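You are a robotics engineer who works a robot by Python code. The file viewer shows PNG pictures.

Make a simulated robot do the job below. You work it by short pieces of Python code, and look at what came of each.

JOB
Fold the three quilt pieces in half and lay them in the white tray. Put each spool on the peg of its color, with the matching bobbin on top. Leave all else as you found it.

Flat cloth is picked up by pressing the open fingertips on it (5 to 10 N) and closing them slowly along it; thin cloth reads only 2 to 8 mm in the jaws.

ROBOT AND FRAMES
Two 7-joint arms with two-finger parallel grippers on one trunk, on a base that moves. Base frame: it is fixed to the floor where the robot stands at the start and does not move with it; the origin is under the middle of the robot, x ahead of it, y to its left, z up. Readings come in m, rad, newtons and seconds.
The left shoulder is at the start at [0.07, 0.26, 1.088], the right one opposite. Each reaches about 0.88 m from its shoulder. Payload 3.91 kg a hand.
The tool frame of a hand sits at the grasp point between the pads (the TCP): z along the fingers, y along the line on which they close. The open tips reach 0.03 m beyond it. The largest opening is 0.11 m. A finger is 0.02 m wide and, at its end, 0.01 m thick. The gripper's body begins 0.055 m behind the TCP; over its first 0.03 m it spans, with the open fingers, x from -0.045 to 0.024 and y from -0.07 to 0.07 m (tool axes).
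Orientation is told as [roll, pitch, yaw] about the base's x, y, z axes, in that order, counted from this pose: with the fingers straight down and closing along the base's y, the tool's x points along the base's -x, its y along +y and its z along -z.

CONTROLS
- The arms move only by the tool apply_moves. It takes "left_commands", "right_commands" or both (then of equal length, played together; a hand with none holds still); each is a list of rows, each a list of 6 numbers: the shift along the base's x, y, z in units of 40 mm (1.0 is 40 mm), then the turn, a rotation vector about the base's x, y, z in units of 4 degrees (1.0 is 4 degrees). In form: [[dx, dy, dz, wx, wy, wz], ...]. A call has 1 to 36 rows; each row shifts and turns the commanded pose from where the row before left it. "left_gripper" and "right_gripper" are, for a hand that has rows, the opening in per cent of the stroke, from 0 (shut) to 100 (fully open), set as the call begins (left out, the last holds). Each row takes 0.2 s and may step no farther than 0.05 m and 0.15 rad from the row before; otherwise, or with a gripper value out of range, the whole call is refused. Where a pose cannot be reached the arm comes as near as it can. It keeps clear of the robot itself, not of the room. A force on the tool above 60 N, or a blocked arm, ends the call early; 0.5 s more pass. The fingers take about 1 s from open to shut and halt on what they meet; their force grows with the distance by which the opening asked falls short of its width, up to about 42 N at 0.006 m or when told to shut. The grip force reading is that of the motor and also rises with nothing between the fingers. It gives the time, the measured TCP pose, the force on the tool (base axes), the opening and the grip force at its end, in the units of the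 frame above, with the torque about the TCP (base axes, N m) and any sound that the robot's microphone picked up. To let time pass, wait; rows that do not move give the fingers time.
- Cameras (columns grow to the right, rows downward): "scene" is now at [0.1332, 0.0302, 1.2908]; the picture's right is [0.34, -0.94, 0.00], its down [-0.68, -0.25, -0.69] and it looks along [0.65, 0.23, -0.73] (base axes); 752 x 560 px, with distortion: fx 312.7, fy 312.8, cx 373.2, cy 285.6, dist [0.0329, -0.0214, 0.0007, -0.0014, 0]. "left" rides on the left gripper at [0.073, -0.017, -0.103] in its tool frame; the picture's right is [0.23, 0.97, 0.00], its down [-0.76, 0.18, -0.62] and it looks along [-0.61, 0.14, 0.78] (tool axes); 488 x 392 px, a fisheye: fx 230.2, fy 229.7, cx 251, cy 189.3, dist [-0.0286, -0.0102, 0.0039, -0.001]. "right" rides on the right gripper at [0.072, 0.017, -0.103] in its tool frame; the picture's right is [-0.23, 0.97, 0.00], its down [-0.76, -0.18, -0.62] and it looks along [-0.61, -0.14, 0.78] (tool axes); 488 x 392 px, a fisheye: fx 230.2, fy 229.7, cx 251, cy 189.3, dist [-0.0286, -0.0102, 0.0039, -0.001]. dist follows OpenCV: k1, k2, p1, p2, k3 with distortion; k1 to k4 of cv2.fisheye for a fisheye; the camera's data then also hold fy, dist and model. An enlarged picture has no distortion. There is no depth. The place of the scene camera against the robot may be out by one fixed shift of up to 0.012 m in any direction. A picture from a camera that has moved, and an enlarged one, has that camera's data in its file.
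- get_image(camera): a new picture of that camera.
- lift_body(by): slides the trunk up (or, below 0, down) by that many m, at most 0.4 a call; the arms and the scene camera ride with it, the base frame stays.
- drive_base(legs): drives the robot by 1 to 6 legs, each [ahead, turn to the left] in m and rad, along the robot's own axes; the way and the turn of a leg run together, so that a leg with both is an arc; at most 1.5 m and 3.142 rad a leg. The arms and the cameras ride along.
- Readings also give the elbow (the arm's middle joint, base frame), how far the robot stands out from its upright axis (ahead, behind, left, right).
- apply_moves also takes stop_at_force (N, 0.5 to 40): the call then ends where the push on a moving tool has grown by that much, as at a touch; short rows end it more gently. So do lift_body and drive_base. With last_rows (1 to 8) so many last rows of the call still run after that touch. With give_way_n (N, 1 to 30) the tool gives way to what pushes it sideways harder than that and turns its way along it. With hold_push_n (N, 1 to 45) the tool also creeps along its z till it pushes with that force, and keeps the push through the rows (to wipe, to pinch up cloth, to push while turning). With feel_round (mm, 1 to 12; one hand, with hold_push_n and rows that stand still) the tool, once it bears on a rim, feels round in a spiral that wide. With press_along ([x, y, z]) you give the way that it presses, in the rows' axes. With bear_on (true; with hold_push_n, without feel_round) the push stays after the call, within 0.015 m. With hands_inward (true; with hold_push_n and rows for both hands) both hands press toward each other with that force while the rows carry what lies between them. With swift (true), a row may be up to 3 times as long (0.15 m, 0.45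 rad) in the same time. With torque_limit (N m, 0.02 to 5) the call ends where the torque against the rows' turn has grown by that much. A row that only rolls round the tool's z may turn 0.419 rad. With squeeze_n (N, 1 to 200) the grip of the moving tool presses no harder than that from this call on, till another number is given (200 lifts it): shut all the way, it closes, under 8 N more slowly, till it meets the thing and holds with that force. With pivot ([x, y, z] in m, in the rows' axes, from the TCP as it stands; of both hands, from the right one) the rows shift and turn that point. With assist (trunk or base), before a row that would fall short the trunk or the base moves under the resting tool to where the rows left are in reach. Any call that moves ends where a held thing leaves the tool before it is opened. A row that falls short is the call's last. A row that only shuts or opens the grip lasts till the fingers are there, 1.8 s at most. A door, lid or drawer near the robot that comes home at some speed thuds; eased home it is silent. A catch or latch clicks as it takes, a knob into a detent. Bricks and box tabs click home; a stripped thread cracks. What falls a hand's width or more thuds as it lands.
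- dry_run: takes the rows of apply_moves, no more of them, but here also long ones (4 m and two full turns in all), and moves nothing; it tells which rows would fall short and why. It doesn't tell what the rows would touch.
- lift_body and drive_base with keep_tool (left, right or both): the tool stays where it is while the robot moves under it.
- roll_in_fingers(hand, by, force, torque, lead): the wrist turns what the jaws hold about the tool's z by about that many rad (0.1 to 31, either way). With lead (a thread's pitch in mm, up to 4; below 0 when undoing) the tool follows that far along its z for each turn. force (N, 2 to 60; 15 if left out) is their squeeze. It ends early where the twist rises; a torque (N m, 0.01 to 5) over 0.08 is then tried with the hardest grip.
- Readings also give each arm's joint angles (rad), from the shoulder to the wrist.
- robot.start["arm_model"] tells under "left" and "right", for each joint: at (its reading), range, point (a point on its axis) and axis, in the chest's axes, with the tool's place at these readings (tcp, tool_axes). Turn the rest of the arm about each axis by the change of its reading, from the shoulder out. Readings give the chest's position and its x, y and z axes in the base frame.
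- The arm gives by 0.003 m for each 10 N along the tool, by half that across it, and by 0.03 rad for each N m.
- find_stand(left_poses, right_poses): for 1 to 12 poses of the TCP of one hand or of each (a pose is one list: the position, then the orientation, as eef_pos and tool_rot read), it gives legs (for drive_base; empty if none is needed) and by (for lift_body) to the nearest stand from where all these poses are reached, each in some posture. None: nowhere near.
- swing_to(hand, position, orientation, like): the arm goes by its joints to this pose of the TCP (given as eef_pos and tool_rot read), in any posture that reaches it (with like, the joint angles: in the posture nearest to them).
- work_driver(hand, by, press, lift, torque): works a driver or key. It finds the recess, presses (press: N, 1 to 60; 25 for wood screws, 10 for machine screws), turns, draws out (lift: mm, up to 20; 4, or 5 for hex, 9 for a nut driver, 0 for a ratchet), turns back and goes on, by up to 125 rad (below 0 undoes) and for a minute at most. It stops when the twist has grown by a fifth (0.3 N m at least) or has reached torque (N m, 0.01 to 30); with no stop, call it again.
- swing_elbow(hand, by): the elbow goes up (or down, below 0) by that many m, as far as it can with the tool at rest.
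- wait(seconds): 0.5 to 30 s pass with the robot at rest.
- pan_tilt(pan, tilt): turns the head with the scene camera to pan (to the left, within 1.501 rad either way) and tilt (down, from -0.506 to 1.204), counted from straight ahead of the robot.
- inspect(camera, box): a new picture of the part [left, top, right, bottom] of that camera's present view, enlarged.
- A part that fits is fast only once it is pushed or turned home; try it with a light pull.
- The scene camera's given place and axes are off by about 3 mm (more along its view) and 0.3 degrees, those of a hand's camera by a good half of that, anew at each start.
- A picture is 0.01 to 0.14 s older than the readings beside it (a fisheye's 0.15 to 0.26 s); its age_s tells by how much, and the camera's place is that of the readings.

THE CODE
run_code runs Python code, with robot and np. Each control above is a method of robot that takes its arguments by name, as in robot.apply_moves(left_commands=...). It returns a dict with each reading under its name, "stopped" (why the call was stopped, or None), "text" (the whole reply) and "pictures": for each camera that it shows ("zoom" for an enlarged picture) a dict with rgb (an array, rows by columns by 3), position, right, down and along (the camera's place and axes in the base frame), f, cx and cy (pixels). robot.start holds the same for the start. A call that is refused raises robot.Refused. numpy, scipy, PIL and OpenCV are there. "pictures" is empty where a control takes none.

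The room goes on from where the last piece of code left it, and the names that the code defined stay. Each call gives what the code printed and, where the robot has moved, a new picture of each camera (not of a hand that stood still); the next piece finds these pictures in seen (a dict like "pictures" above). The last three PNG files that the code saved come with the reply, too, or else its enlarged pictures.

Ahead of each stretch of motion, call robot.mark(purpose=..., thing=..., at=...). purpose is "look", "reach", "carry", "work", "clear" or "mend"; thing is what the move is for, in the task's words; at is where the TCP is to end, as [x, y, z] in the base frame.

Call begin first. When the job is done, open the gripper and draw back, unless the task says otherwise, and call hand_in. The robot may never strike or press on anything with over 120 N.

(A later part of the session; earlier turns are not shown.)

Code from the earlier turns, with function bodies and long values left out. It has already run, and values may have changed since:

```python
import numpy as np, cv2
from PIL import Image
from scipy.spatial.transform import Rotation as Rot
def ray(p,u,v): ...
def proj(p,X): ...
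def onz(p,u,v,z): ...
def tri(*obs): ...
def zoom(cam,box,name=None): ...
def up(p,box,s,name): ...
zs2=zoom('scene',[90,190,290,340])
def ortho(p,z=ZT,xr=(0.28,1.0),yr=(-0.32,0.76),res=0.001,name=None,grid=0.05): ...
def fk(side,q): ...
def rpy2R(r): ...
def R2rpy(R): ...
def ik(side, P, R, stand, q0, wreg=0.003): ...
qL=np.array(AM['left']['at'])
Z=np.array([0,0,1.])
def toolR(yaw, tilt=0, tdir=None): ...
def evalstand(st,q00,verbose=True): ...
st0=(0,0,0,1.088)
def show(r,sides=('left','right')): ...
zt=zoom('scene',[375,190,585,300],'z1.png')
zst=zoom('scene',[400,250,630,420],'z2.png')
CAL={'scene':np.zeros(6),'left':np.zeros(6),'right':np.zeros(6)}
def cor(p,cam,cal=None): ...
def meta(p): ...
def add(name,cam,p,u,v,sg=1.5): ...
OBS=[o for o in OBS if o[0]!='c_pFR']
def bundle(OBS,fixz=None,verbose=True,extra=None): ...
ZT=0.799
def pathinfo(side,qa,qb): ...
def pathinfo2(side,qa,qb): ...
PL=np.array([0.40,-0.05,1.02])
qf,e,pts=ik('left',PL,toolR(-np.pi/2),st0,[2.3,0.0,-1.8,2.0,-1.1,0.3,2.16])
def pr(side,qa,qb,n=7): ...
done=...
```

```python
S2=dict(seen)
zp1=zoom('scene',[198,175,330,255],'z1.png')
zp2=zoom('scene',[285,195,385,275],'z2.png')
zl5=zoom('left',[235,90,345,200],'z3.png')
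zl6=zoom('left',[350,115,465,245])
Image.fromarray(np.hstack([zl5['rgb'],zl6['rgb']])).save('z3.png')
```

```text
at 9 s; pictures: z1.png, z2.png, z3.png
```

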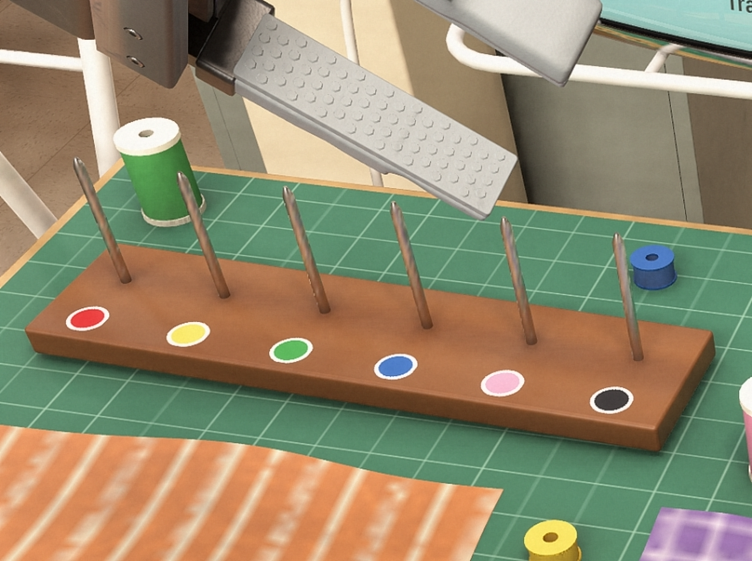

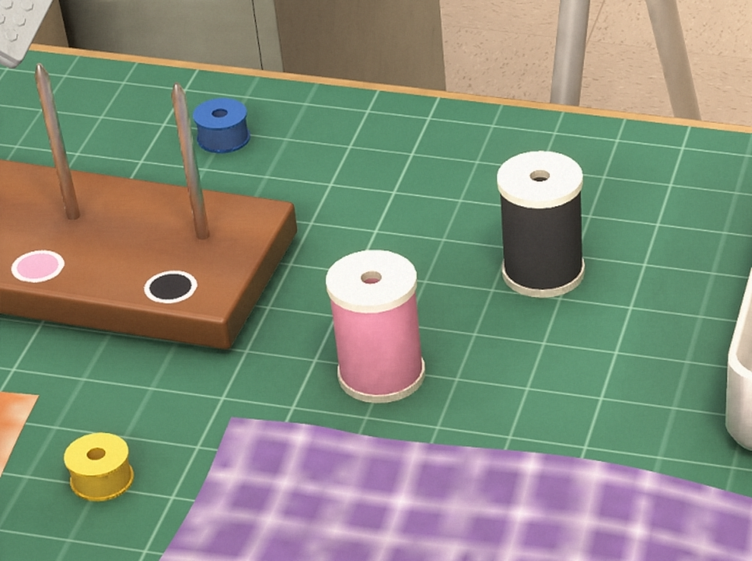

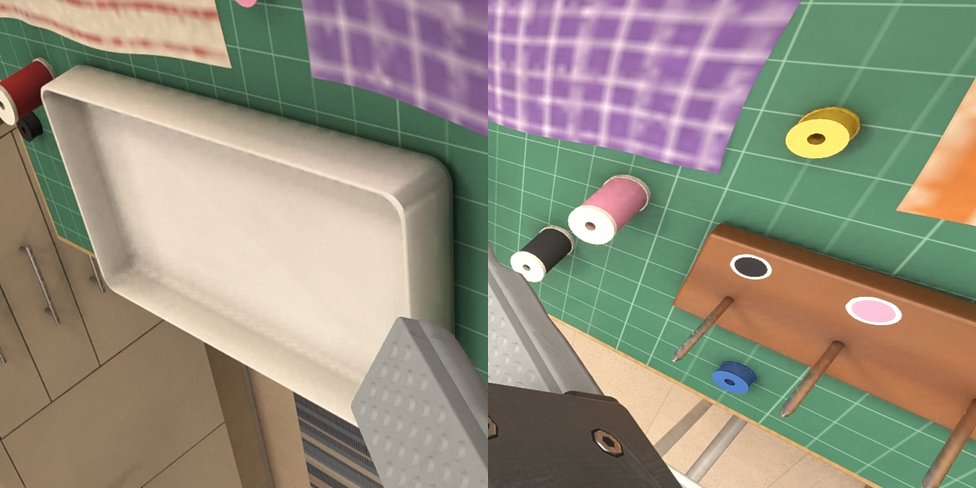

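```python
for n,a,b in [('pi_sp',(zp2,371,277),(zl6,590-488,227)),('bk_sp',(zp2,540,175),(zl6,526-488,268)),('ye_bo',(zp2,96,454),(zl6,816-488,139)),('bl_bo',(zp2,219,113),(zl6,729-488,382)),('dot_bk',(zp2,170,287),(zl6,751-488,267)),('dot_pi',(zp2,38,266),(zl6,873-488,311)),('c_pFL',(zp2,231,418),(zl6,720-488,172)),('c_oFR',(zp2,39,395),(zl6,897-488,211)),('tip_bk',(zp2,177,84),(zl6,674-488,361)),('tip_pi',(zp2,39,64),(zl6,782-488,416))]:
    add(n,'scene',*a,2.0);add(n,'left',*b)
add('c_sFL','left',zl5,231,68);add('c_pFR','left',zl5,311,77);add('c_pFR','scene',zst,60,72)
cal,zt_,X=bundle(OBS);CAL.update(cal)
for n in X: print(n,X[n])
print('tray rim',tri((cor(zt,'scene'),39,291),(cor(zl5,'left'),399,199)),tri((cor(zt,'scene'),526,354),(cor(zl5,'left'),44,90)))
PL=np.array([0.40,-0.055,0.99])
qf,e,pts=ik('left',PL,toolR(-np.pi/2),st0,[2.25,0.0,-1.8,2.0,-1.1,0.3,2.16])
robot.mark(purpose='reach',thing='striped quilt piece',at=list(PL))
r=robot.swing_to(hand='left',position=list(PL),orientation=[0,0,-np.pi/2],like=[float(a) for a in qf]);show(r)
robot.mark(purpose='reach',thing='striped quilt piece',at=[0.548,0.012,0.99])
r=robot.drive_base(legs=[[0.145,0.14]]);print(r['text'])
```

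```text
zt 0.7989253421209576 {'scene': array([ 0.0026,  0.0044, -0.01  ,  0.0014,  0.0039, -0.002 ]), 'left': array([ 0.0009, -0.0009, -0.0013, -0.0041, -0.0003, -0.0015]), 'right': array([-0.0006,  0.0006,  0.0001, -0.0004,  0.0022,  0.0003])} rms 0.3431722866906811
bk_bo [ 0.7855 -0.1997  0.8069]
bk_sp [0.7247 0.2765 0.8433]
bl_bo [0.7598 0.4254 0.8137]
bl_sp [0.4517 0.3612 0.8432]
c_oFR [0.6009 0.4145 0.8004]
c_oNL [0.3383 0.6243 0.8006]
c_oNR [0.3799 0.3795 0.8007]
c_pFL [0.6127 0.3468 0.8004]
c_pFR [0.6414 0.0992 0.8006]
c_pNL [0.3908 0.3234 0.8005]
c_pNR [0.4182 0.0783 0.8003]
c_sFL [0.6549 0.0415 0.8002]
c_sFR [ 0.6937 -0.2058  0.8003]
c_sNL [0.4339 0.0119 0.7999]
c_sNR [ 0.4697 -0.2341  0.8005]
dot_bk [0.6521 0.3884 0.817 ]
dot_pi [0.6466 0.438  0.8172]
gr_bo [0.5429 0.0649 0.8125]
m_NR [ 0.4647 -0.2789  0.799 ]
pi_bo [0.5985 0.0669 0.8117]
pi_sp [0.6517 0.3084 0.8426]
re_bo [0.4041 0.6528 0.8132]
re_sp [ 0.7311 -0.1607  0.8385]
tip_bk [0.6832 0.3917 0.8797]
tip_pi [0.6763 0.441  0.8807]
ye_bo [0.5708 0.3727 0.8116]
ye_sp [0.4695 0.0497 0.8418]
tray rim (array([0.654 , 0.1821, 0.8358]), [0.0008, 0.0008]) (array([ 0.7028, -0.1108,  0.8321]), [0.0009, 0.0009])
t 11.9 stopped None
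left [ 0.4002 -0.0555  0.9902] [ 0.002  0.    -1.574] F [-0.1 -0.1  0.3] w 0.1099 gf 0.0 q [ 2.22 -0.12 -1.76  1.78 -1.16  0.56  1.96] elb [0.371, 0.186, 1.3079]
right [ 0.394  -0.2403  0.9902] [-0.002  0.002  1.573] F [ 0.1 -0.2  0.2] w 0.1099 gf 0.1 q [ 2.31  0.65 -1.92  2.33 -1.26  0.5   1.65] elb [0.312, -0.467, 1.295]
time: 13.9
left_eef_pos: [0.5468, 0.0102, 0.9904]
left_tool_rot: [0.002, 0.0, -1.435]
left_wrist_force: [-0.1, 0.0, -0.1]
left_wrist_torque: [-0.02, -0.01, 0.0]
left_gripper_width: 0.1099
left_finger_force: 0.0
left_joint angles: [2.213, -0.115, -1.758, 1.785, -1.157, 0.564, 1.957]
left_elbow: [0.486, 0.246, 1.308]
right_eef_pos: [0.5663, -0.1733, 0.9901]
right_tool_rot: [-0.002, 0.002, 1.712]
right_wrist_force: [-0.1, 0.0, 0.1]
right_wrist_torque: [0.0, -0.03, 0.01]
right_gripper_width: 0.1099
right_finger_force: 0.0
right_joint angles: [2.307, 0.654, -1.915, 2.327, -1.265, 0.501, 1.646]
right_elbow: [0.518, -0.409, 1.295]
trunk travel left (down, up): [-0.599, 0.341]
robot x, y, heading: [0.145, 0.0088, 0.143]
stands out: [0.47, 0.28, 0.32, 0.54]
chest position: [0.143, 0.0094, 1.089]
chest axes: [[0.9903, 0.139, 0.0007], [-0.139, 0.9903, 0.0003], [-0.0006, -0.0004, 1.0]]
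head pan, tilt: [0.347, 0.813]
at 14 s; pictures: scene, right, left
```

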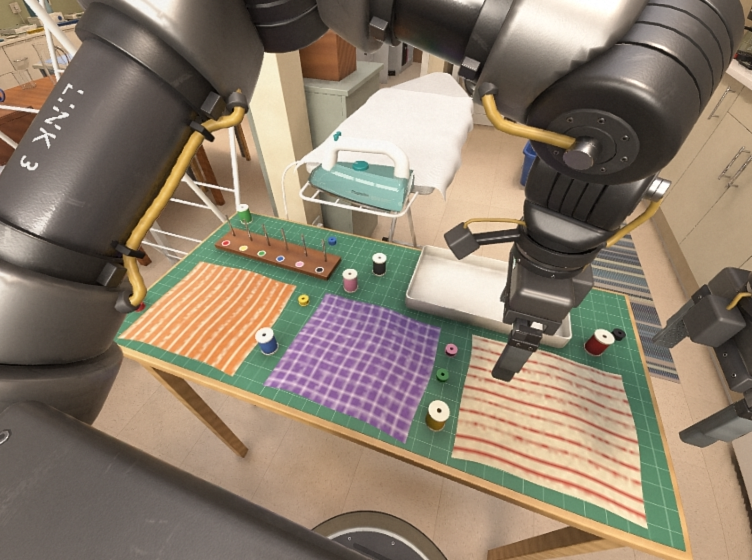

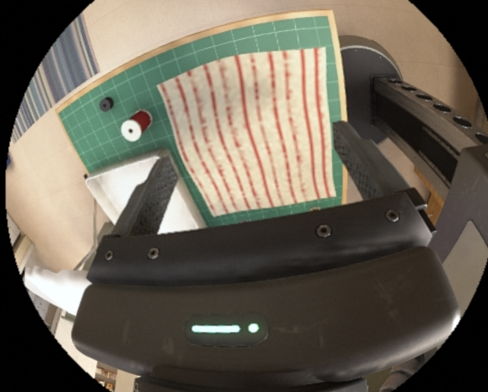

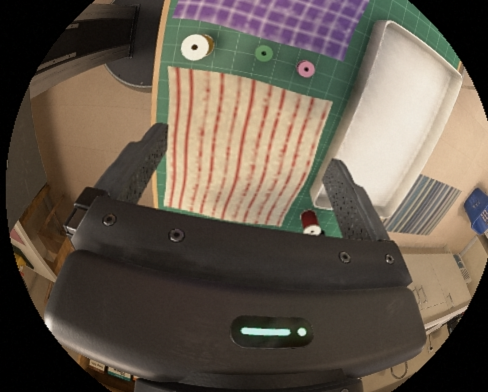

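```python
S3=dict(seen)
ims=[]
for c in ('left','right','scene'):
    ims.append(ortho(cor(S3[c],c),z=ZT+0.0015,xr=(0.40,0.90),yr=(-0.30,0.25),name='o_%s.png'%c))
    xr=(0.40,0.90);yr=(-0.30,0.25)
    for n in ('c_sFL','c_sFR','c_sNL','c_sNR','c_pFR','c_pNR','m_NR'):
        cv2.circle(ims[-1],(int(round((yr[1]-X[n][1])*1000)),int(round((xr[1]-X[n][0])*1000))),4,(255,0,0),1)
    Image.fromarray(ims[-1]).resize((880,800),Image.LANCZOS).save('o_%s.png'%c)
```

```text
at 14 s; pictures: o_left.png, o_right.png, o_scene.png
```

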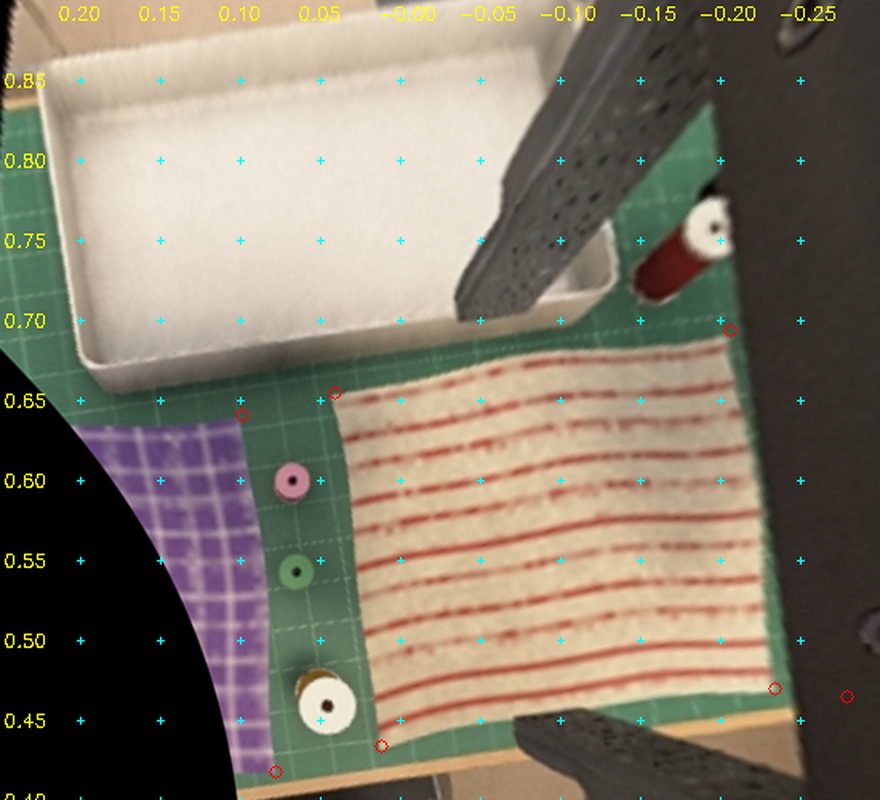

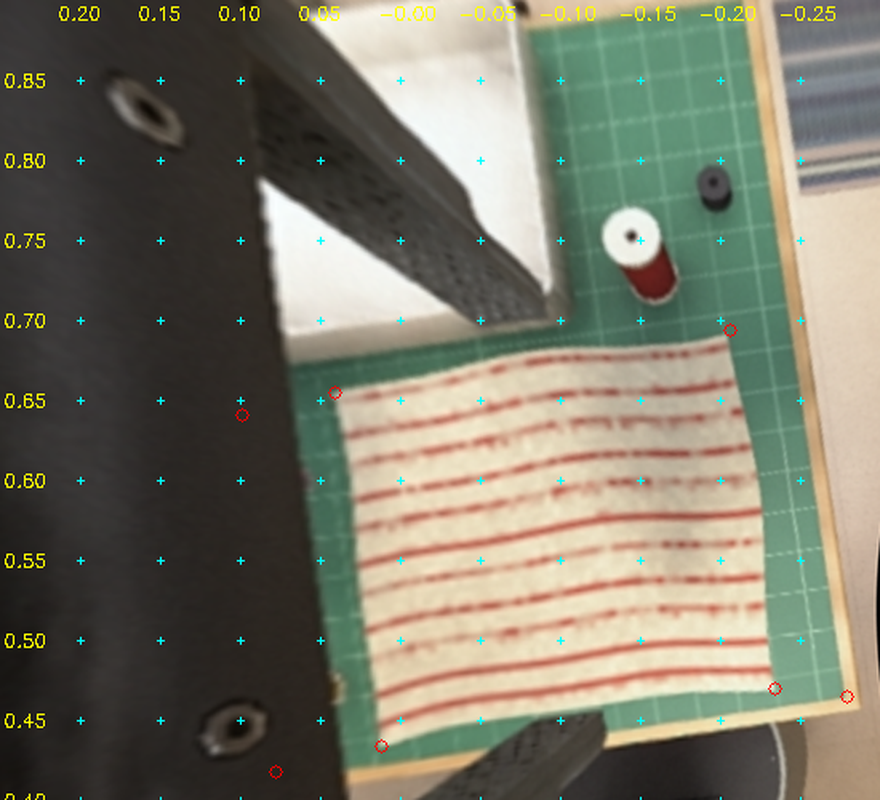

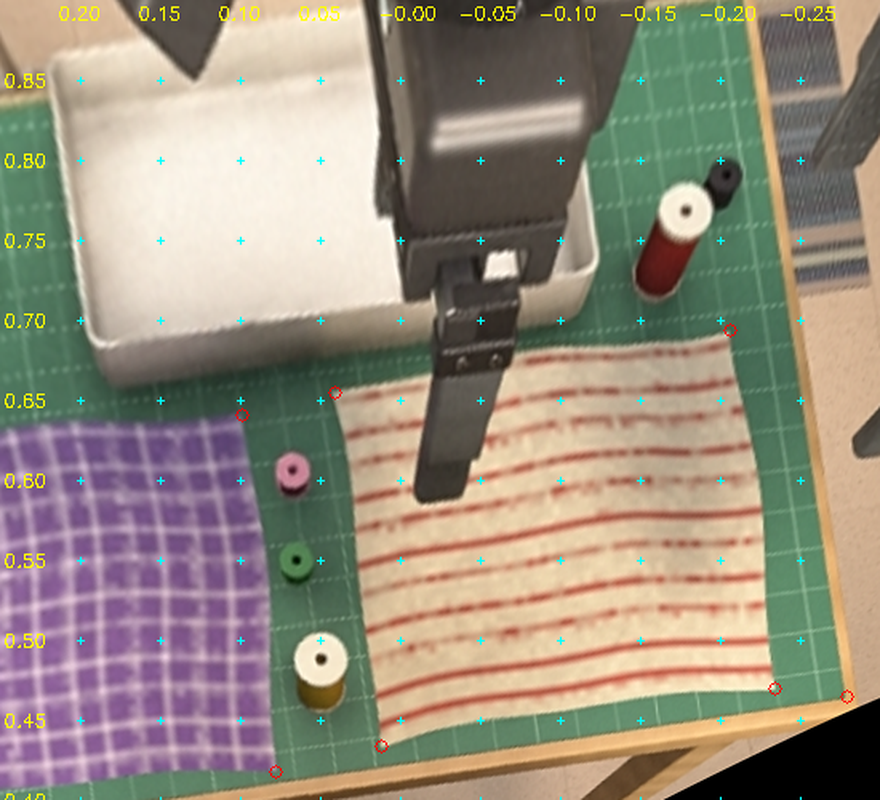

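```python
from scipy.interpolate import PchipInterpolator
from scipy.spatial.transform import Slerp
LAST=r
def pose(side,r=None):
    r=r or LAST
    return np.array(r[side+'_eef_pos']),rpy2R(r[side+'_tool_rot'])
def plan(ways,step=0.035,astep=0.11,nmin=3,ease=True,start=None):
    # ways: {side:[(P,R),...]} same count; smooth path through the way points
    sides=list(ways);W={sd:[(start or {}).get(sd) or pose(sd)]+list(ways[sd]) for sd in sides}
    m=len(W[sides[0]]);seg=[]
    for i in range(m-1):
        seg.append(max(max(np.linalg.norm(np.array(W[sd][i+1][0])-W[sd][i][0])/step,Rot.from_matrix(W[sd][i+1][1]@W[sd][i][1].T).magnitude()/astep,1e-3) for sd in sides))
    T=np.r_[0,np.cumsum(seg)]
    n=max(nmin,int(np.ceil(T[-1]*1.0+(1.6 if ease else 0))))
    while True:
        w=np.ones(n)
        if ease and n>=4: w[0]=w[-1]=0.4;w[1]=w[-2]=0.8
        ts=np.clip(np.r_[0,np.cumsum(w)]/w.sum()*T[-1],0,T[-1])
        rows={};ok=True
        for sd in sides:
            P=PchipInterpolator(T,np.array([x[0] for x in W[sd]]))(ts)
            Rs=Slerp(T,Rot.from_matrix([x[1] for x in W[sd]]))(ts)
            dP=np.diff(P,axis=0);dR=(Rs[1:]*Rs[:-1].inv()).as_rotvec()
            if np.linalg.norm(dP,axis=1).max()>0.048 or np.linalg.norm(dR,axis=1).max()>0.145: ok=False
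            rows[sd+'_commands']=np.c_[dP/0.04,np.degrees(dR)/4].tolist()
        if ok: return rows
        n+=1
def act(rows,quiet=False,**kw):
    global LAST
    LAST=robot.apply_moves(**rows,**kw)
    if not quiet: show(LAST,[k.split('_')[0] for k in rows])
    for ln in LAST['text'].split('\n'):
        if any(w in ln.lower() for w in ('sound','short','heard','thud','click','slip','left the')): print('  !',ln)
    return LAST
def dry(rows):
    t=robot.dry_run(**rows)['text'];print('dry:',t);return t
def still(n,sides=('left','right')): return {sd+'_commands':[[0]*6]*n for sd in sides}
GL=np.array([0.5525,-0.012,ZT+0.040]);GR=np.array([0.577,-0.185,ZT+0.040])
YW=np.radians(8.3)
RL=toolR(YW-np.pi/2);RR=toolR(YW+np.pi/2)
rows=plan({'left':[(GL,RL)],'right':[(GR,RR)]},step=0.03);dry(rows)
robot.mark(purpose='reach',thing='striped quilt piece',at=list(GL))
act(rows,left_gripper=45,right_gripper=45)
act(still(5),hold_push_n=7)
print(LAST['text'])
```

```text
dry: every row is in reach
t 15.7 stopped None
left [ 0.5535 -0.0114  0.8388] [-0.002  0.002 -1.426] F [ 0.  -0.1  0.2] w 0.0493 gf 0.0 q [ 1.92 -0.24 -1.93  1.73 -1.08  0.27  1.99] elb [0.532, 0.206, 1.202]
right [ 0.5775 -0.185   0.8383] [0.    0.004 1.712] F [ 0.4 -0.1  0.4] w 0.049 gf 0.1 q [ 1.98  0.64 -2.11  2.32 -1.15  0.05  1.6 ] elb [0.575, -0.399, 1.2]
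t 16.9 stopped None
left [ 0.5532 -0.0119  0.8311] [ 0.002 -0.002 -1.426] F [ 1.6 -0.7  8.6] w 0.0493 gf 0.1 q [ 1.9  -0.25 -1.94  1.73 -1.07  0.25  1.98] elb [0.534, 0.205, 1.196]
right [ 0.5778 -0.1849  0.8312] [-0.002  0.003  1.714] F [ 1.1 -0.8  9. ] w 0.049 gf 0.0 q [ 1.95  0.64 -2.11  2.31 -1.14  0.03  1.59] elb [0.577, -0.398, 1.194]
time: 16.9
left_eef_pos: [0.5532, -0.0119, 0.8311]
left_tool_rot: [0.002, -0.002, -1.426]
left_wrist_force: [1.6, -0.7, 8.6]
left_mean force: [0.25, -0.2, 1.46]
left_wrist_torque: [-0.01, 0.07, 0.01]
left_gripper_width: 0.0493
left_finger_force: 0.1
left_joint angles: [1.902, -0.248, -1.943, 1.73, -1.072, 0.248, 1.984]
left_elbow: [0.534, 0.205, 1.196]
right_eef_pos: [0.5778, -0.1849, 0.8312]
right_tool_rot: [-0.002, 0.003, 1.714]
right_wrist_force: [1.1, -0.8, 9.0]
right_mean force: [0.2, -0.05, 1.37]
right_wrist_torque: [0.0, 0.19, 0.04]
right_gripper_width: 0.049
right_finger_force: 0.0
right_joint angles: [1.953, 0.637, -2.114, 2.311, -1.145, 0.026, 1.592]
right_elbow: [0.577, -0.398, 1.194]
left joints allow a turn about the tool's z of: [2.443, -1.047]
right joints allow a turn about the tool's z of: [1.396, -4.538]
trunk travel left (down, up): [-0.599, 0.341]
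robot x, y, heading: [0.1451, 0.0088, 0.143]
stands out: [0.49, 0.28, 0.33, 0.54]
chest position: [0.1429, 0.0096, 1.0893]
chest axes: [[0.9903, 0.139, 0.0008], [-0.139, 0.9903, 0.0], [-0.0008, -0.0001, 1.0]]
head pan, tilt: [0.347, 0.813]
at 17 s; pictures: scene, right, left
```

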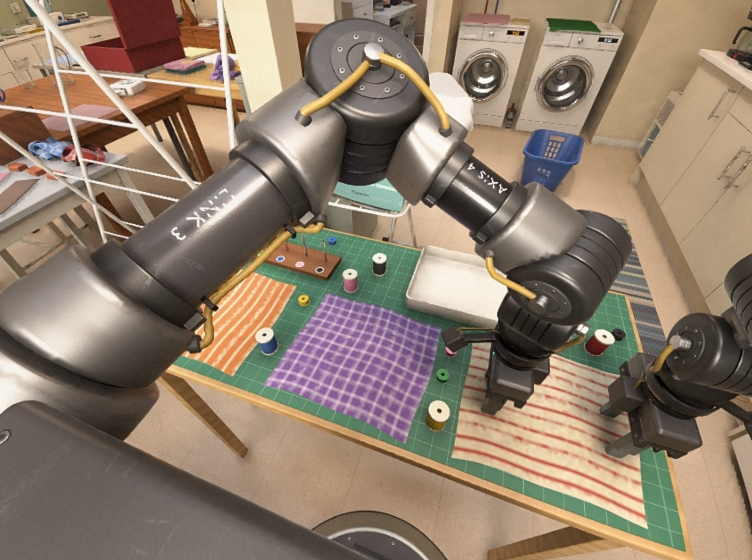

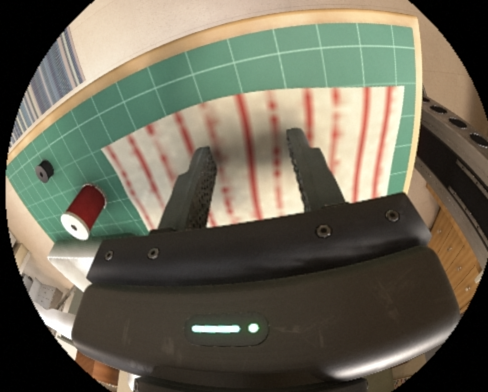

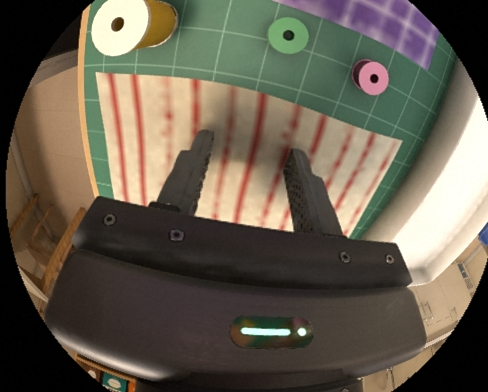

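```python
robot.mark(purpose='work',thing='striped quilt piece',at=[0.553,-0.012,0.831])
act(still(8),hold_push_n=7,left_gripper=0,right_gripper=0,squeeze_n=7)
```

```text
t 22.3 stopped None
left [ 0.5524 -0.0121  0.8311] [ 0.002 -0.004 -1.424] F [-1.3 -0.3  7.3] w 0.002 gf 9.6 q [ 1.9  -0.25 -1.94  1.73 -1.08  0.24  1.99] elb [0.534, 0.206, 1.195]
right [ 0.5766 -0.1847  0.8312] [-0.002  0.     1.719] F [-2.8  0.4  5. ] w 0.002 gf 6.3 q [ 1.95  0.64 -2.11  2.31 -1.15  0.03  1.58] elb [0.577, -0.4, 1.193]
at 22 s; pictures: scene, right, left
```

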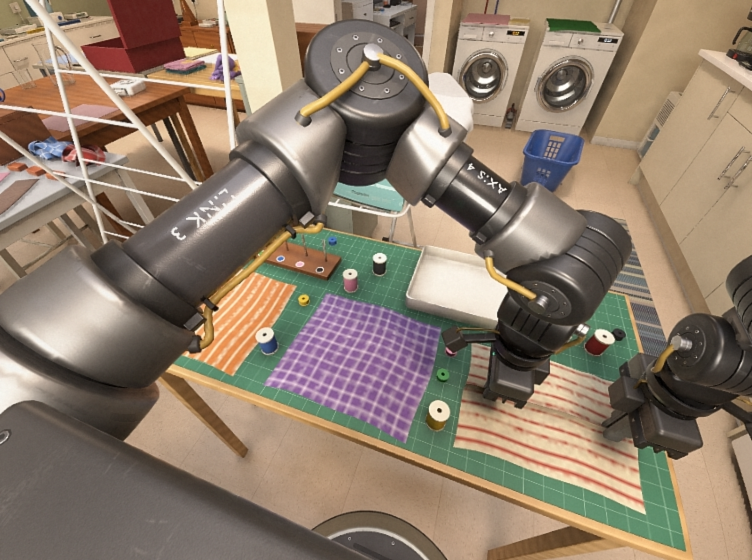

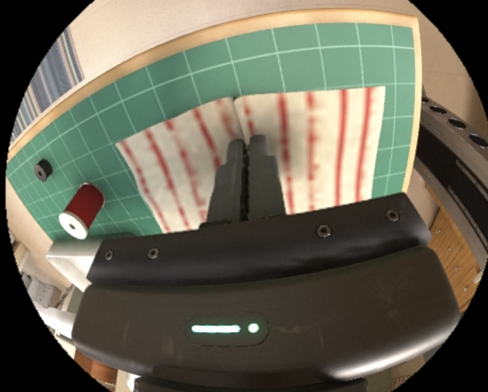

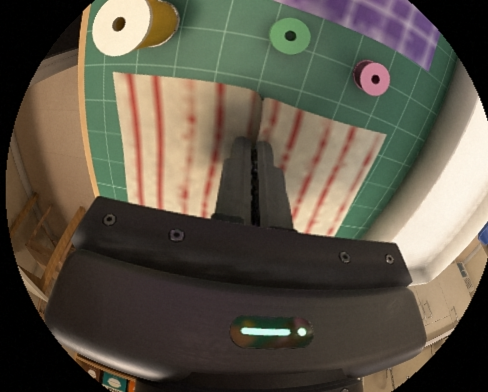

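```python
a=zoom('left',[200,60,320,180]);b=zoom('right',[185,60,305,180])
Image.fromarray(np.hstack([a['rgb'],b['rgb']])).save('z1.png')
zoom('scene',[440,330,670,530],'z2.png')
```

```text
at 22 s; pictures: z1.png, z2.png
```

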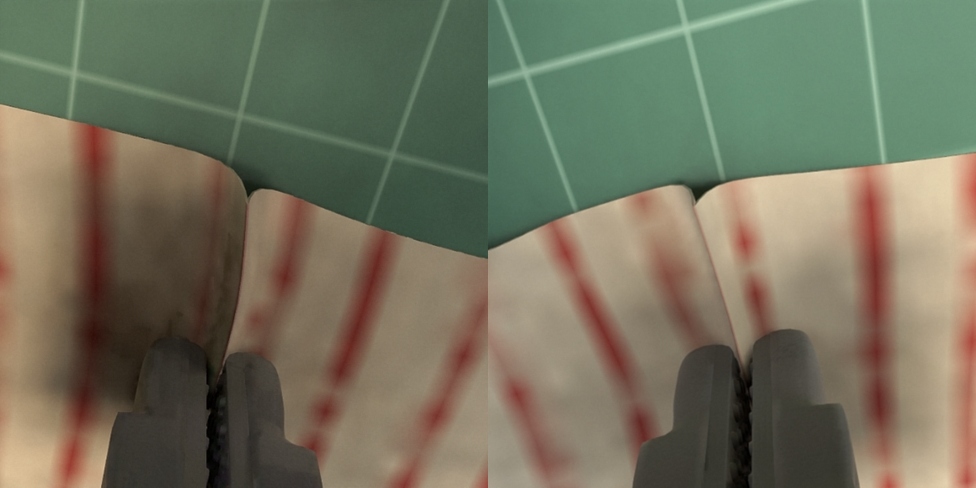

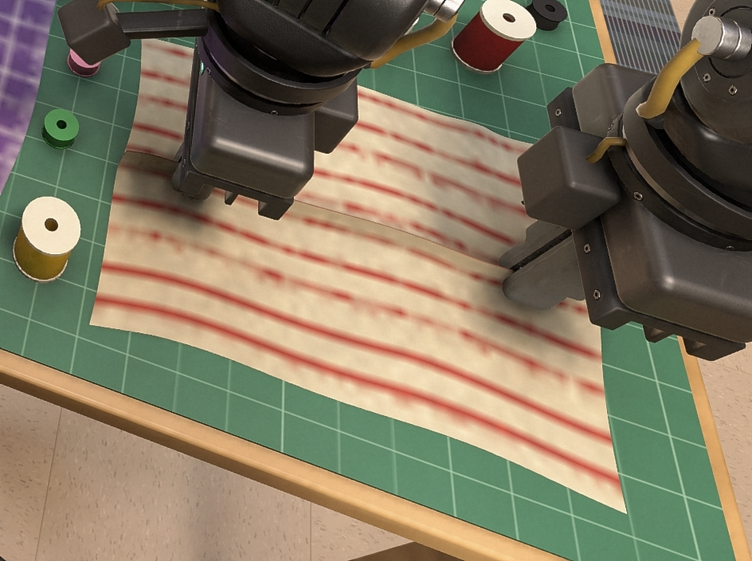

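```python
robot.mark(purpose='work',thing='striped quilt piece',at=[0.553,-0.012,0.90])
up_=[[0]*6]*2+[[0,0,0.15,0,0,0],[0,0,0.3,0,0,0],[0,0,0.4,0,0,0],[0,0,0.4,0,0,0],[0,0,0.3,0,0,0]]
act({'left_commands':up_,'right_commands':up_},squeeze_n=30,left_gripper=0,right_gripper=0)
```

```text
t 24.2 stopped None
left [ 0.5528 -0.0119  0.8904] [ 0.    -0.004 -1.424] F [ 0.2 -1.  -0.3] w 0.002 gf 24.9 q [ 2.   -0.21 -1.84  1.75 -1.13  0.35  1.99] elb [0.522, 0.216, 1.234]
right [ 0.5775 -0.1852  0.891 ] [ 0.    -0.002  1.719] F [ 0.1  0.9 -0.1] w 0.002 gf 25.1 q [ 2.09  0.67 -2.04  2.34 -1.2   0.2   1.61] elb [0.556, -0.41, 1.233]
at 24 s; pictures: scene, right, left
```

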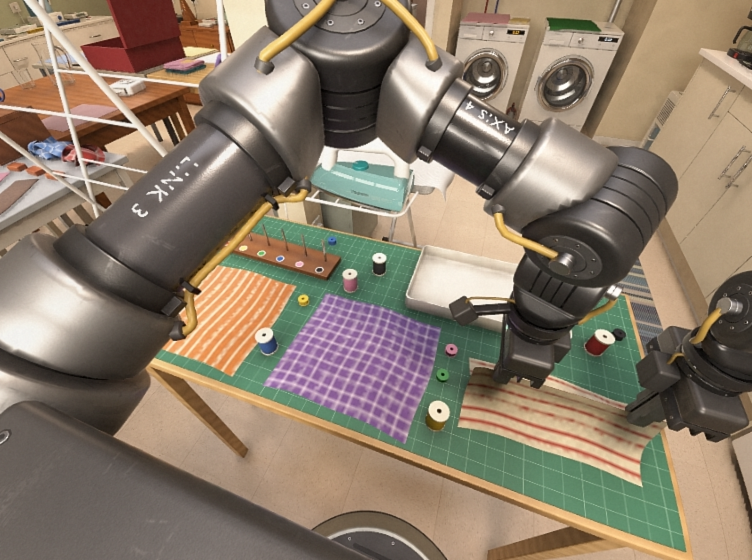

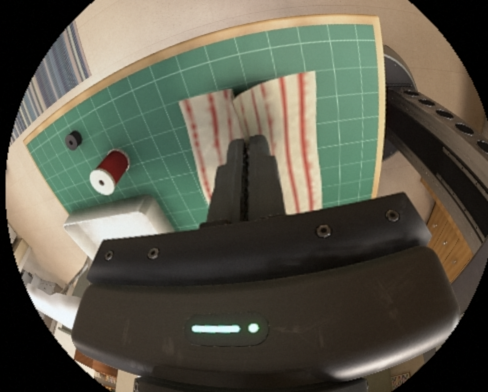

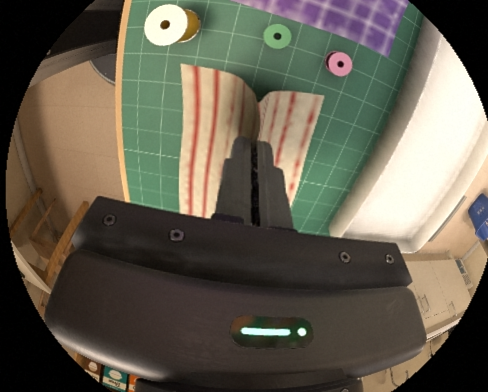

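```python
pL,_=pose('left');pR,_=pose('right')
TY=np.radians(8.9);TU=np.array([np.cos(TY),np.sin(TY),0]);TV=np.array([-np.sin(TY),np.cos(TY),0]);TC=np.array([0.7625,0.048,0])
HS=np.linalg.norm(pL-pR)/2;print(HS)
def pair(c,yaw,tilt=0,tdir=None,hs=None):
    hs=hs or HS;v=np.array([-np.sin(yaw),np.cos(yaw),0])
    return (c+hs*v,toolR(yaw-np.pi/2,tilt,tdir)),(c-hs*v,toolR(yaw+np.pi/2,tilt,tdir))
def ways(lst): return {'left':[a[0] for a in lst],'right':[a[1] for a in lst]}
c0=(pL+pR)/2
c1=np.r_[c0[:2],0.95];c2=np.r_[c0[:2]+[0.04,0.02],1.0]
rows=plan(ways([pair(c1,YW),pair(c2,YW)]),step=0.022);dry(rows)
robot.mark(purpose='work',thing='striped quilt piece',at=list(pair(c2,YW)[0][0]))
act(rows)
zoom('scene',[440,260,720,500],'z2.png')
```

```text
0.0875261960786598
dry: every row is in reach
t 26.3 stopped None
left [0.5929 0.0086 1.0004] [-0.002  0.003 -1.424] F [ 0.  -1.3 -0.1] w 0.002 gf 24.5 q [ 2.2  -0.16 -1.81  1.58 -1.21  0.62  1.78] elb [0.488, 0.232, 1.302]
right [ 0.6178 -0.1647  1.0001] [0.    0.    1.714] F [-0.5  1.4 -0.2] w 0.002 gf 25.2 q [ 2.34  0.58 -2.06  2.11 -1.22  0.52  1.46] elb [0.52, -0.386, 1.311]
at 27 s; pictures: scene, right, left, z2.png
```

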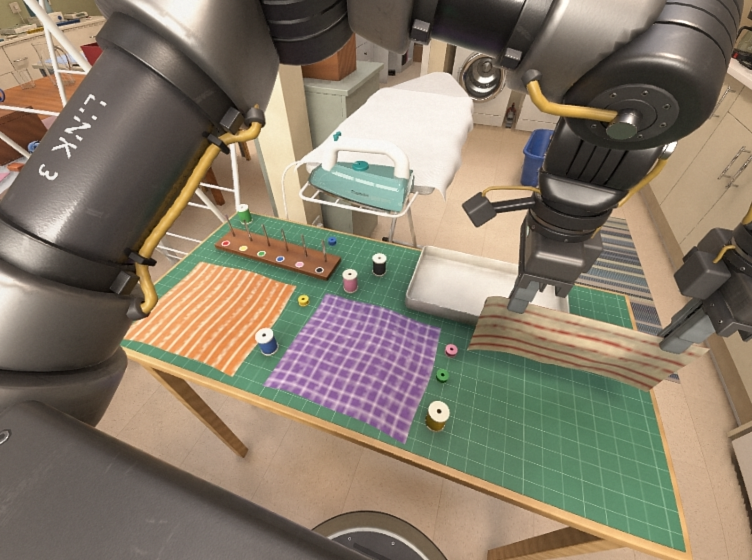

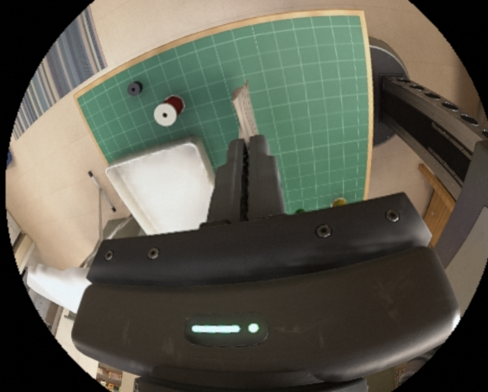

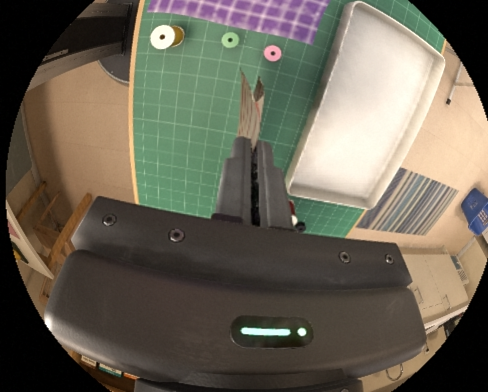

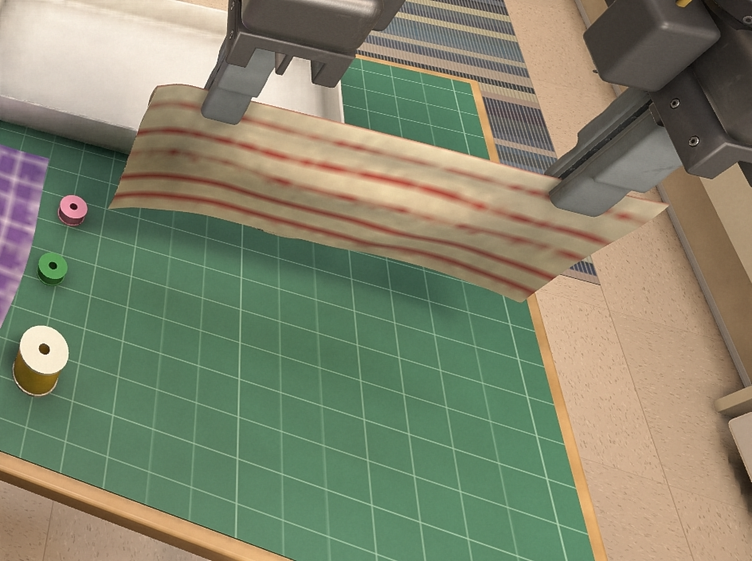

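```python
zh=cor(zoom('scene',[440,260,720,500]),'scene')
pL,_=pose('left');pR,_=pose('right');cc=(pL+pR)/2;vv=(pL-pR)/np.linalg.norm(pL-pR);nn=np.cross(vv,Z)
def onplane(p,u,v,P0,n):
    o,d=ray(p,u,v);return o+d*((P0-o)@n)/(d@n)
for nm,uv in dict(topL=(158,86),topM=(400,135),topR=(668,205),botL=(110,208),botM=(300,238),botM2=(420,268),botR=(524,301),tipL=(222,122),tipR=(575,212)).items():
    Pq=onplane(zh,*uv,cc,nn);print(nm,round((Pq-cc)@vv,4),round(Pq[2]-(cc[2]-0.03),4))
a=zoom('left',[210,55,300,145]);b=zoom('right',[200,65,290,155])
Image.fromarray(np.hstack([a['rgb'],b['rgb']])).save('z1.png')
```

```text
topL 0.1217 0.0051
topM -0.0041 0.0133
topR -0.1287 0.0103
botL 0.1203 -0.1279
botM 0.0025 -0.1005
botM2 -0.0669 -0.0966
botR -0.1267 -0.1003
tipL 0.0803 -0.0113
tipR -0.101 -0.0115
at 27 s; pictures: z1.png
```

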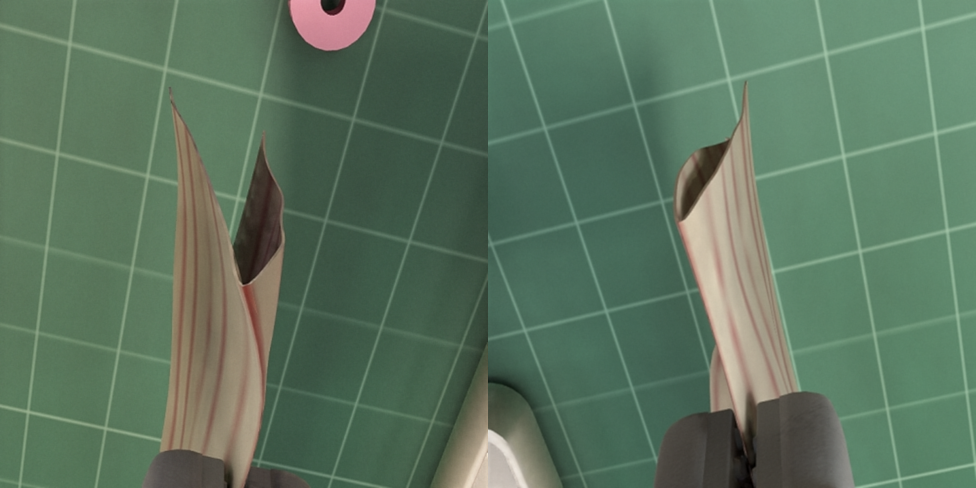

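```python
ZF=0.803
def traypose(u,h,tilt_deg,v=0.003,zf=None):
    t=np.radians(tilt_deg);zt__=-Z*np.cos(t)+TU*np.sin(t)
    tip=TC+u*TU+v*TV+Z*((zf or ZF)+h)
    return pair(tip-0.03*zt__,TY,t,TU)
rows1=plan(ways([traypose(0.03,0.165,16),traypose(0.066,0.145,20)]),step=0.026)
lay=[traypose(0.064,0.106,20),traypose(0.043,0.092,20),traypose(0.014,0.068,20),traypose(-0.018,0.037,20),traypose(-0.041,0.010,20)]
a_=traypose(0.066,0.145,20)
rows2=plan(ways(lay),step=0.014,start={'left':a_[0],'right':a_[1]})
rows={k:rows1[k]+rows2[k] for k in rows1};print(len(rows['left_commands']))
t=dry(rows)
if 'every row' in t:
    robot.mark(purpose='carry',thing='striped quilt piece',at=list(lay[-1][0][0]))
    act(rows)
    zoom('scene',[390,220,620,390],'z2.png')
```

```text
27
dry: every row is in reach
t 32.4 stopped None
left [0.6974 0.1287 0.8402] [ 0.351  0.004 -1.421] F [ 0.7 -1.1  0.4] w 0.002 gf 24.4 q [ 1.94  0.   -2.14  1.7  -1.   -0.05  1.68] elb [0.535, 0.303, 1.21]
right [ 0.7248 -0.0441  0.8407] [-0.347  0.003  1.726] F [-0.1  1.3  0. ] w 0.002 gf 25.9 q [ 1.95  0.25 -2.17  1.84 -0.99 -0.12  1.54] elb [0.608, -0.256, 1.211]
at 32 s; pictures: scene, right, left, z2.png
```

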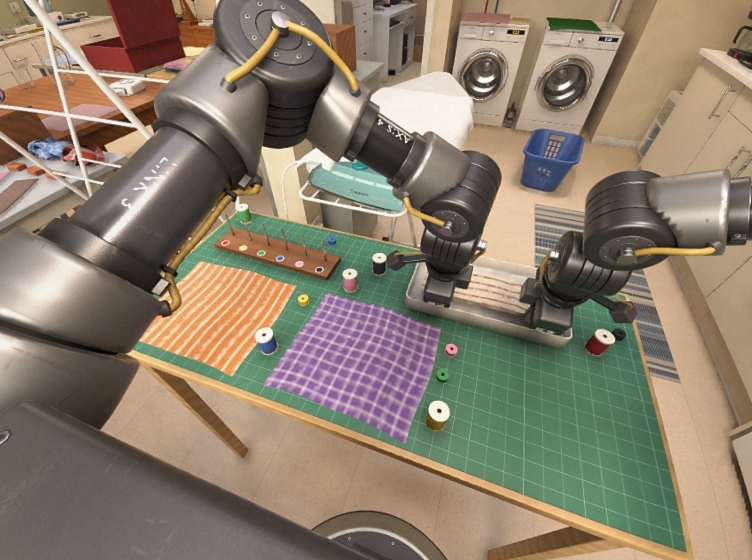

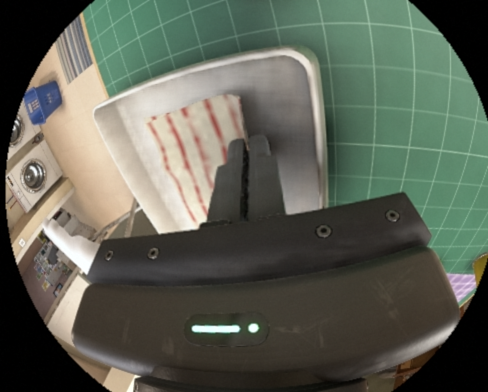

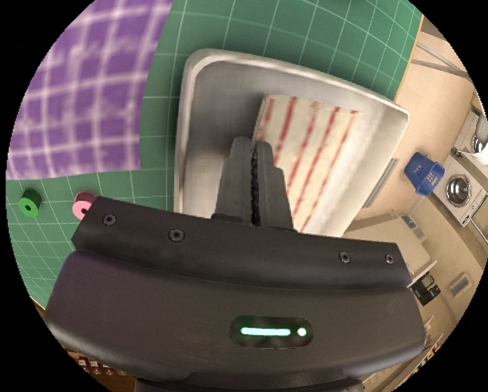

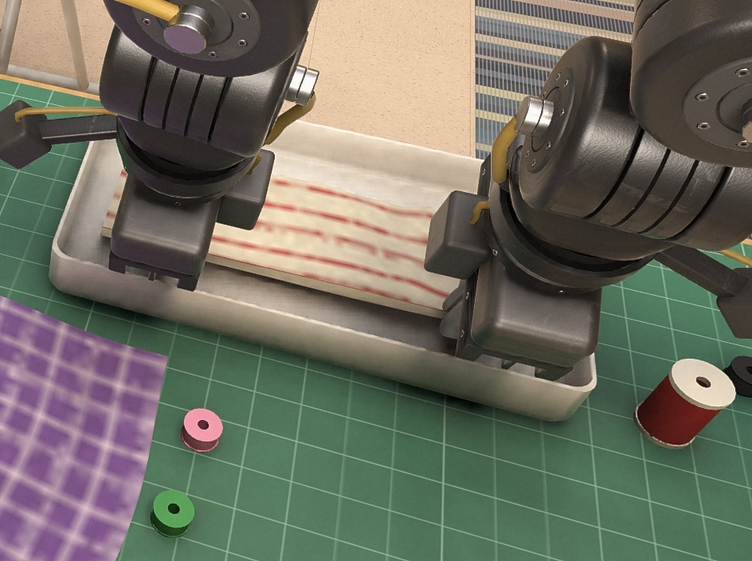

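```python
a=zoom('left',[230,60,390,220]);b=zoom('right',[120,60,280,220])
Image.fromarray(np.hstack([a['rgb'],b['rgb']])).save('z1.png')
ims=[ortho(cor(seen[c],c),z=ZF+0.003,xr=(0.62,0.92),yr=(-0.15,0.25),res=0.0006) for c in ('left','right')]
Image.fromarray(np.vstack(ims)).save('z2.png')
```

```text
at 32 s; pictures: z1.png, z2.png
```

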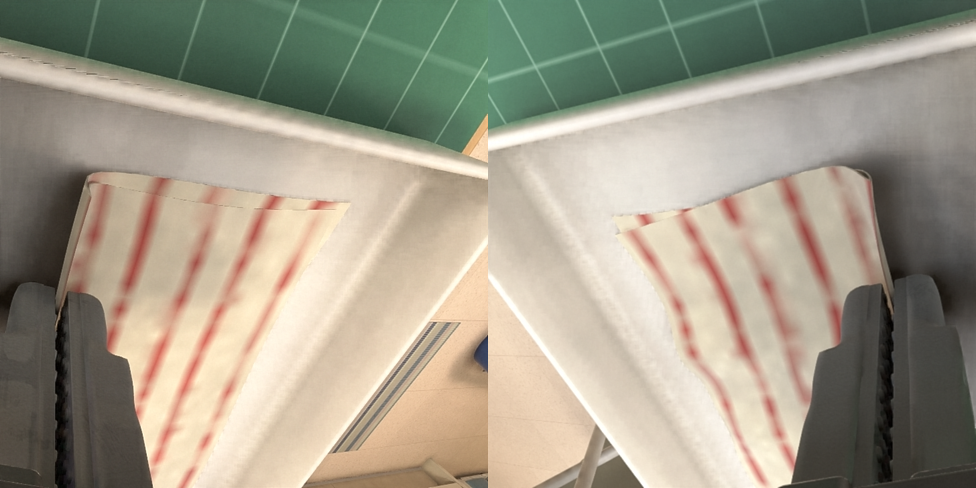

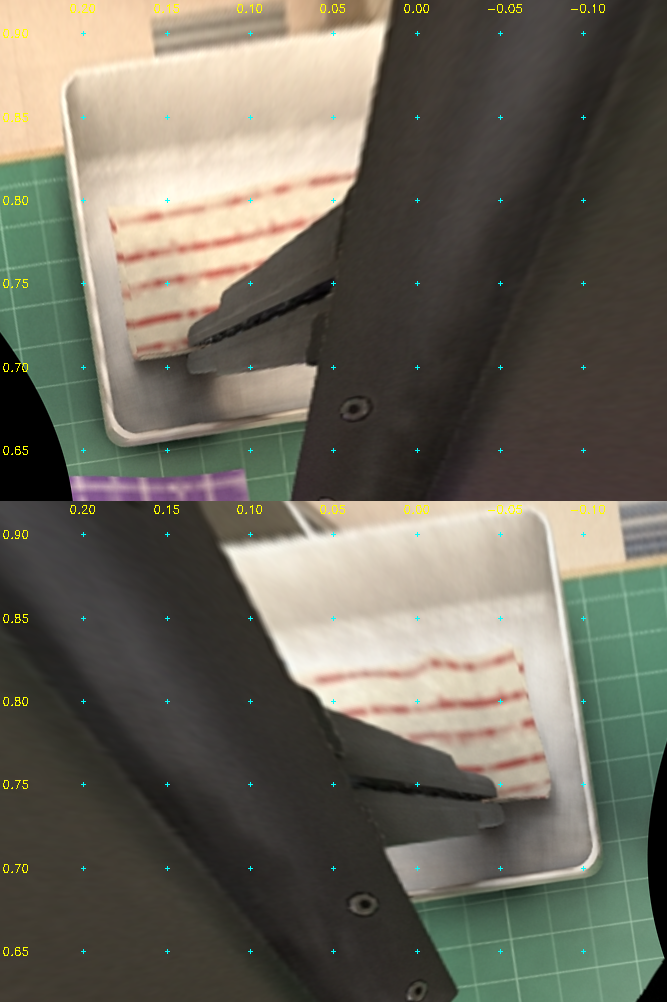

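```python
def sample(p,P):
    uv=proj(p,P.reshape(-1,3)).astype(np.float32)
    return cv2.remap(p['rgb'],uv[:,0].reshape(P.shape[:2]),uv[:,1].reshape(P.shape[:2]),cv2.INTER_LINEAR)
def midline(p,corners,hs=0.087):
    c=np.mean(corners,0);d=corners[0]-corners[1]+corners[3]-corners[2];v=d/np.linalg.norm(d);v[2]=0;u=np.cross(v,Z)
    us=np.arange(-0.135,0.135,0.0005);vs=np.arange(-0.135,0.135,0.0005)
    P=c+us[:,None,None]*u+vs[None,:,None]*v;im=sample(p,P).astype(int)
    m=~((im[...,1]>im[...,0]+3)&(im[...,1]>im[...,2]))
    def ext(line,ax):
        i=len(line)//2;a=i;b=i
        while a>0 and line[a-1]:a-=1
        while b<len(line)-1 and line[b+1]:b+=1
        return ax[a],ax[b]
    e=ext(m[len(us)//2-6:len(us)//2+6].mean(0)>0.5,vs);vc=np.mean(e);print('v ext',e)
    out=[]
    for sg in (1,0,-1):
        j=np.argmin(abs(vs-(vc+sg*hs)));e=ext(m[:,j-10:j+10].mean(1)>0.5,us);print('  u ext',e);out.append(c+np.mean(e)*u+vs[j]*v)
    return np.array(out)
MP=midline(cor(S2['scene'],'scene'),[X[n] for n in ('c_pNL','c_pNR','c_pFR','c_pFL')]);print(MP)
oFL=onz(cor(zs2,'scene'),381,186,0.8005)
MO=midline(cor(S2['scene'],'scene'),[X['c_oNL'],X['c_oNR'],X['c_oFR'],oFL]);print(MO,oFL)
def release(tilt=20):
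    t=np.radians(tilt);b=(Z*np.cos(t)-TU*np.sin(t))/0.04
    rows=[[0]*6]*2+[list(b*d)+[0,0,0] for d in (0.006,0.012,0.016,0.02)]
    act({'left_commands':rows,'right_commands':rows},left_gripper=13,right_gripper=13)
robot.mark(purpose='clear',thing='striped quilt piece',at=list(pose('left')[0]+[-0.018,0,0.05]))
release()
zoom('scene',[390,220,620,390],'z2.png')
```

```text
v ext (np.float64(-0.1295), np.float64(0.12600000000000022))
  u ext (np.float64(-0.10399999999999998), np.float64(0.11650000000000021))
  u ext (np.float64(-0.10499999999999998), np.float64(0.12100000000000022))
  u ext (np.float64(-0.10799999999999998), np.float64(0.11350000000000021))
[[0.5124 0.2971 0.8005]
 [0.524  0.2108 0.8005]
 [0.5285 0.1243 0.8005]]
v ext (np.float64(-0.135), np.float64(0.12750000000000022))
  u ext (np.float64(-0.10499999999999998), np.float64(0.11600000000000021))
  u ext (np.float64(-0.10499999999999998), np.float64(0.12250000000000022))
  u ext (np.float64(-0.10899999999999999), np.float64(0.11400000000000021))
[[0.4614 0.602  0.8005]
 [0.479  0.5167 0.8005]
 [0.4873 0.4304 0.8005]] [0.56   0.6584 0.8005]
t 34.3 stopped None
left [0.6787 0.1267 0.8913] [ 0.351  0.002 -1.421] F [0.2 0.1 0.5] w 0.0139 gf 0.0 q [ 2.05  0.03 -2.09  1.79 -1.05  0.02  1.74] elb [0.519, 0.308, 1.251]
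right [ 0.7057 -0.0472  0.8912] [-0.349  0.005  1.724] F [-0.1  0.1  0.1] w 0.0139 gf 0.2 q [ 2.06  0.27 -2.13  1.94 -1.04 -0.05  1.6 ] elb [0.592, -0.266, 1.25]
at 34 s; pictures: scene, right, left, z2.png
```

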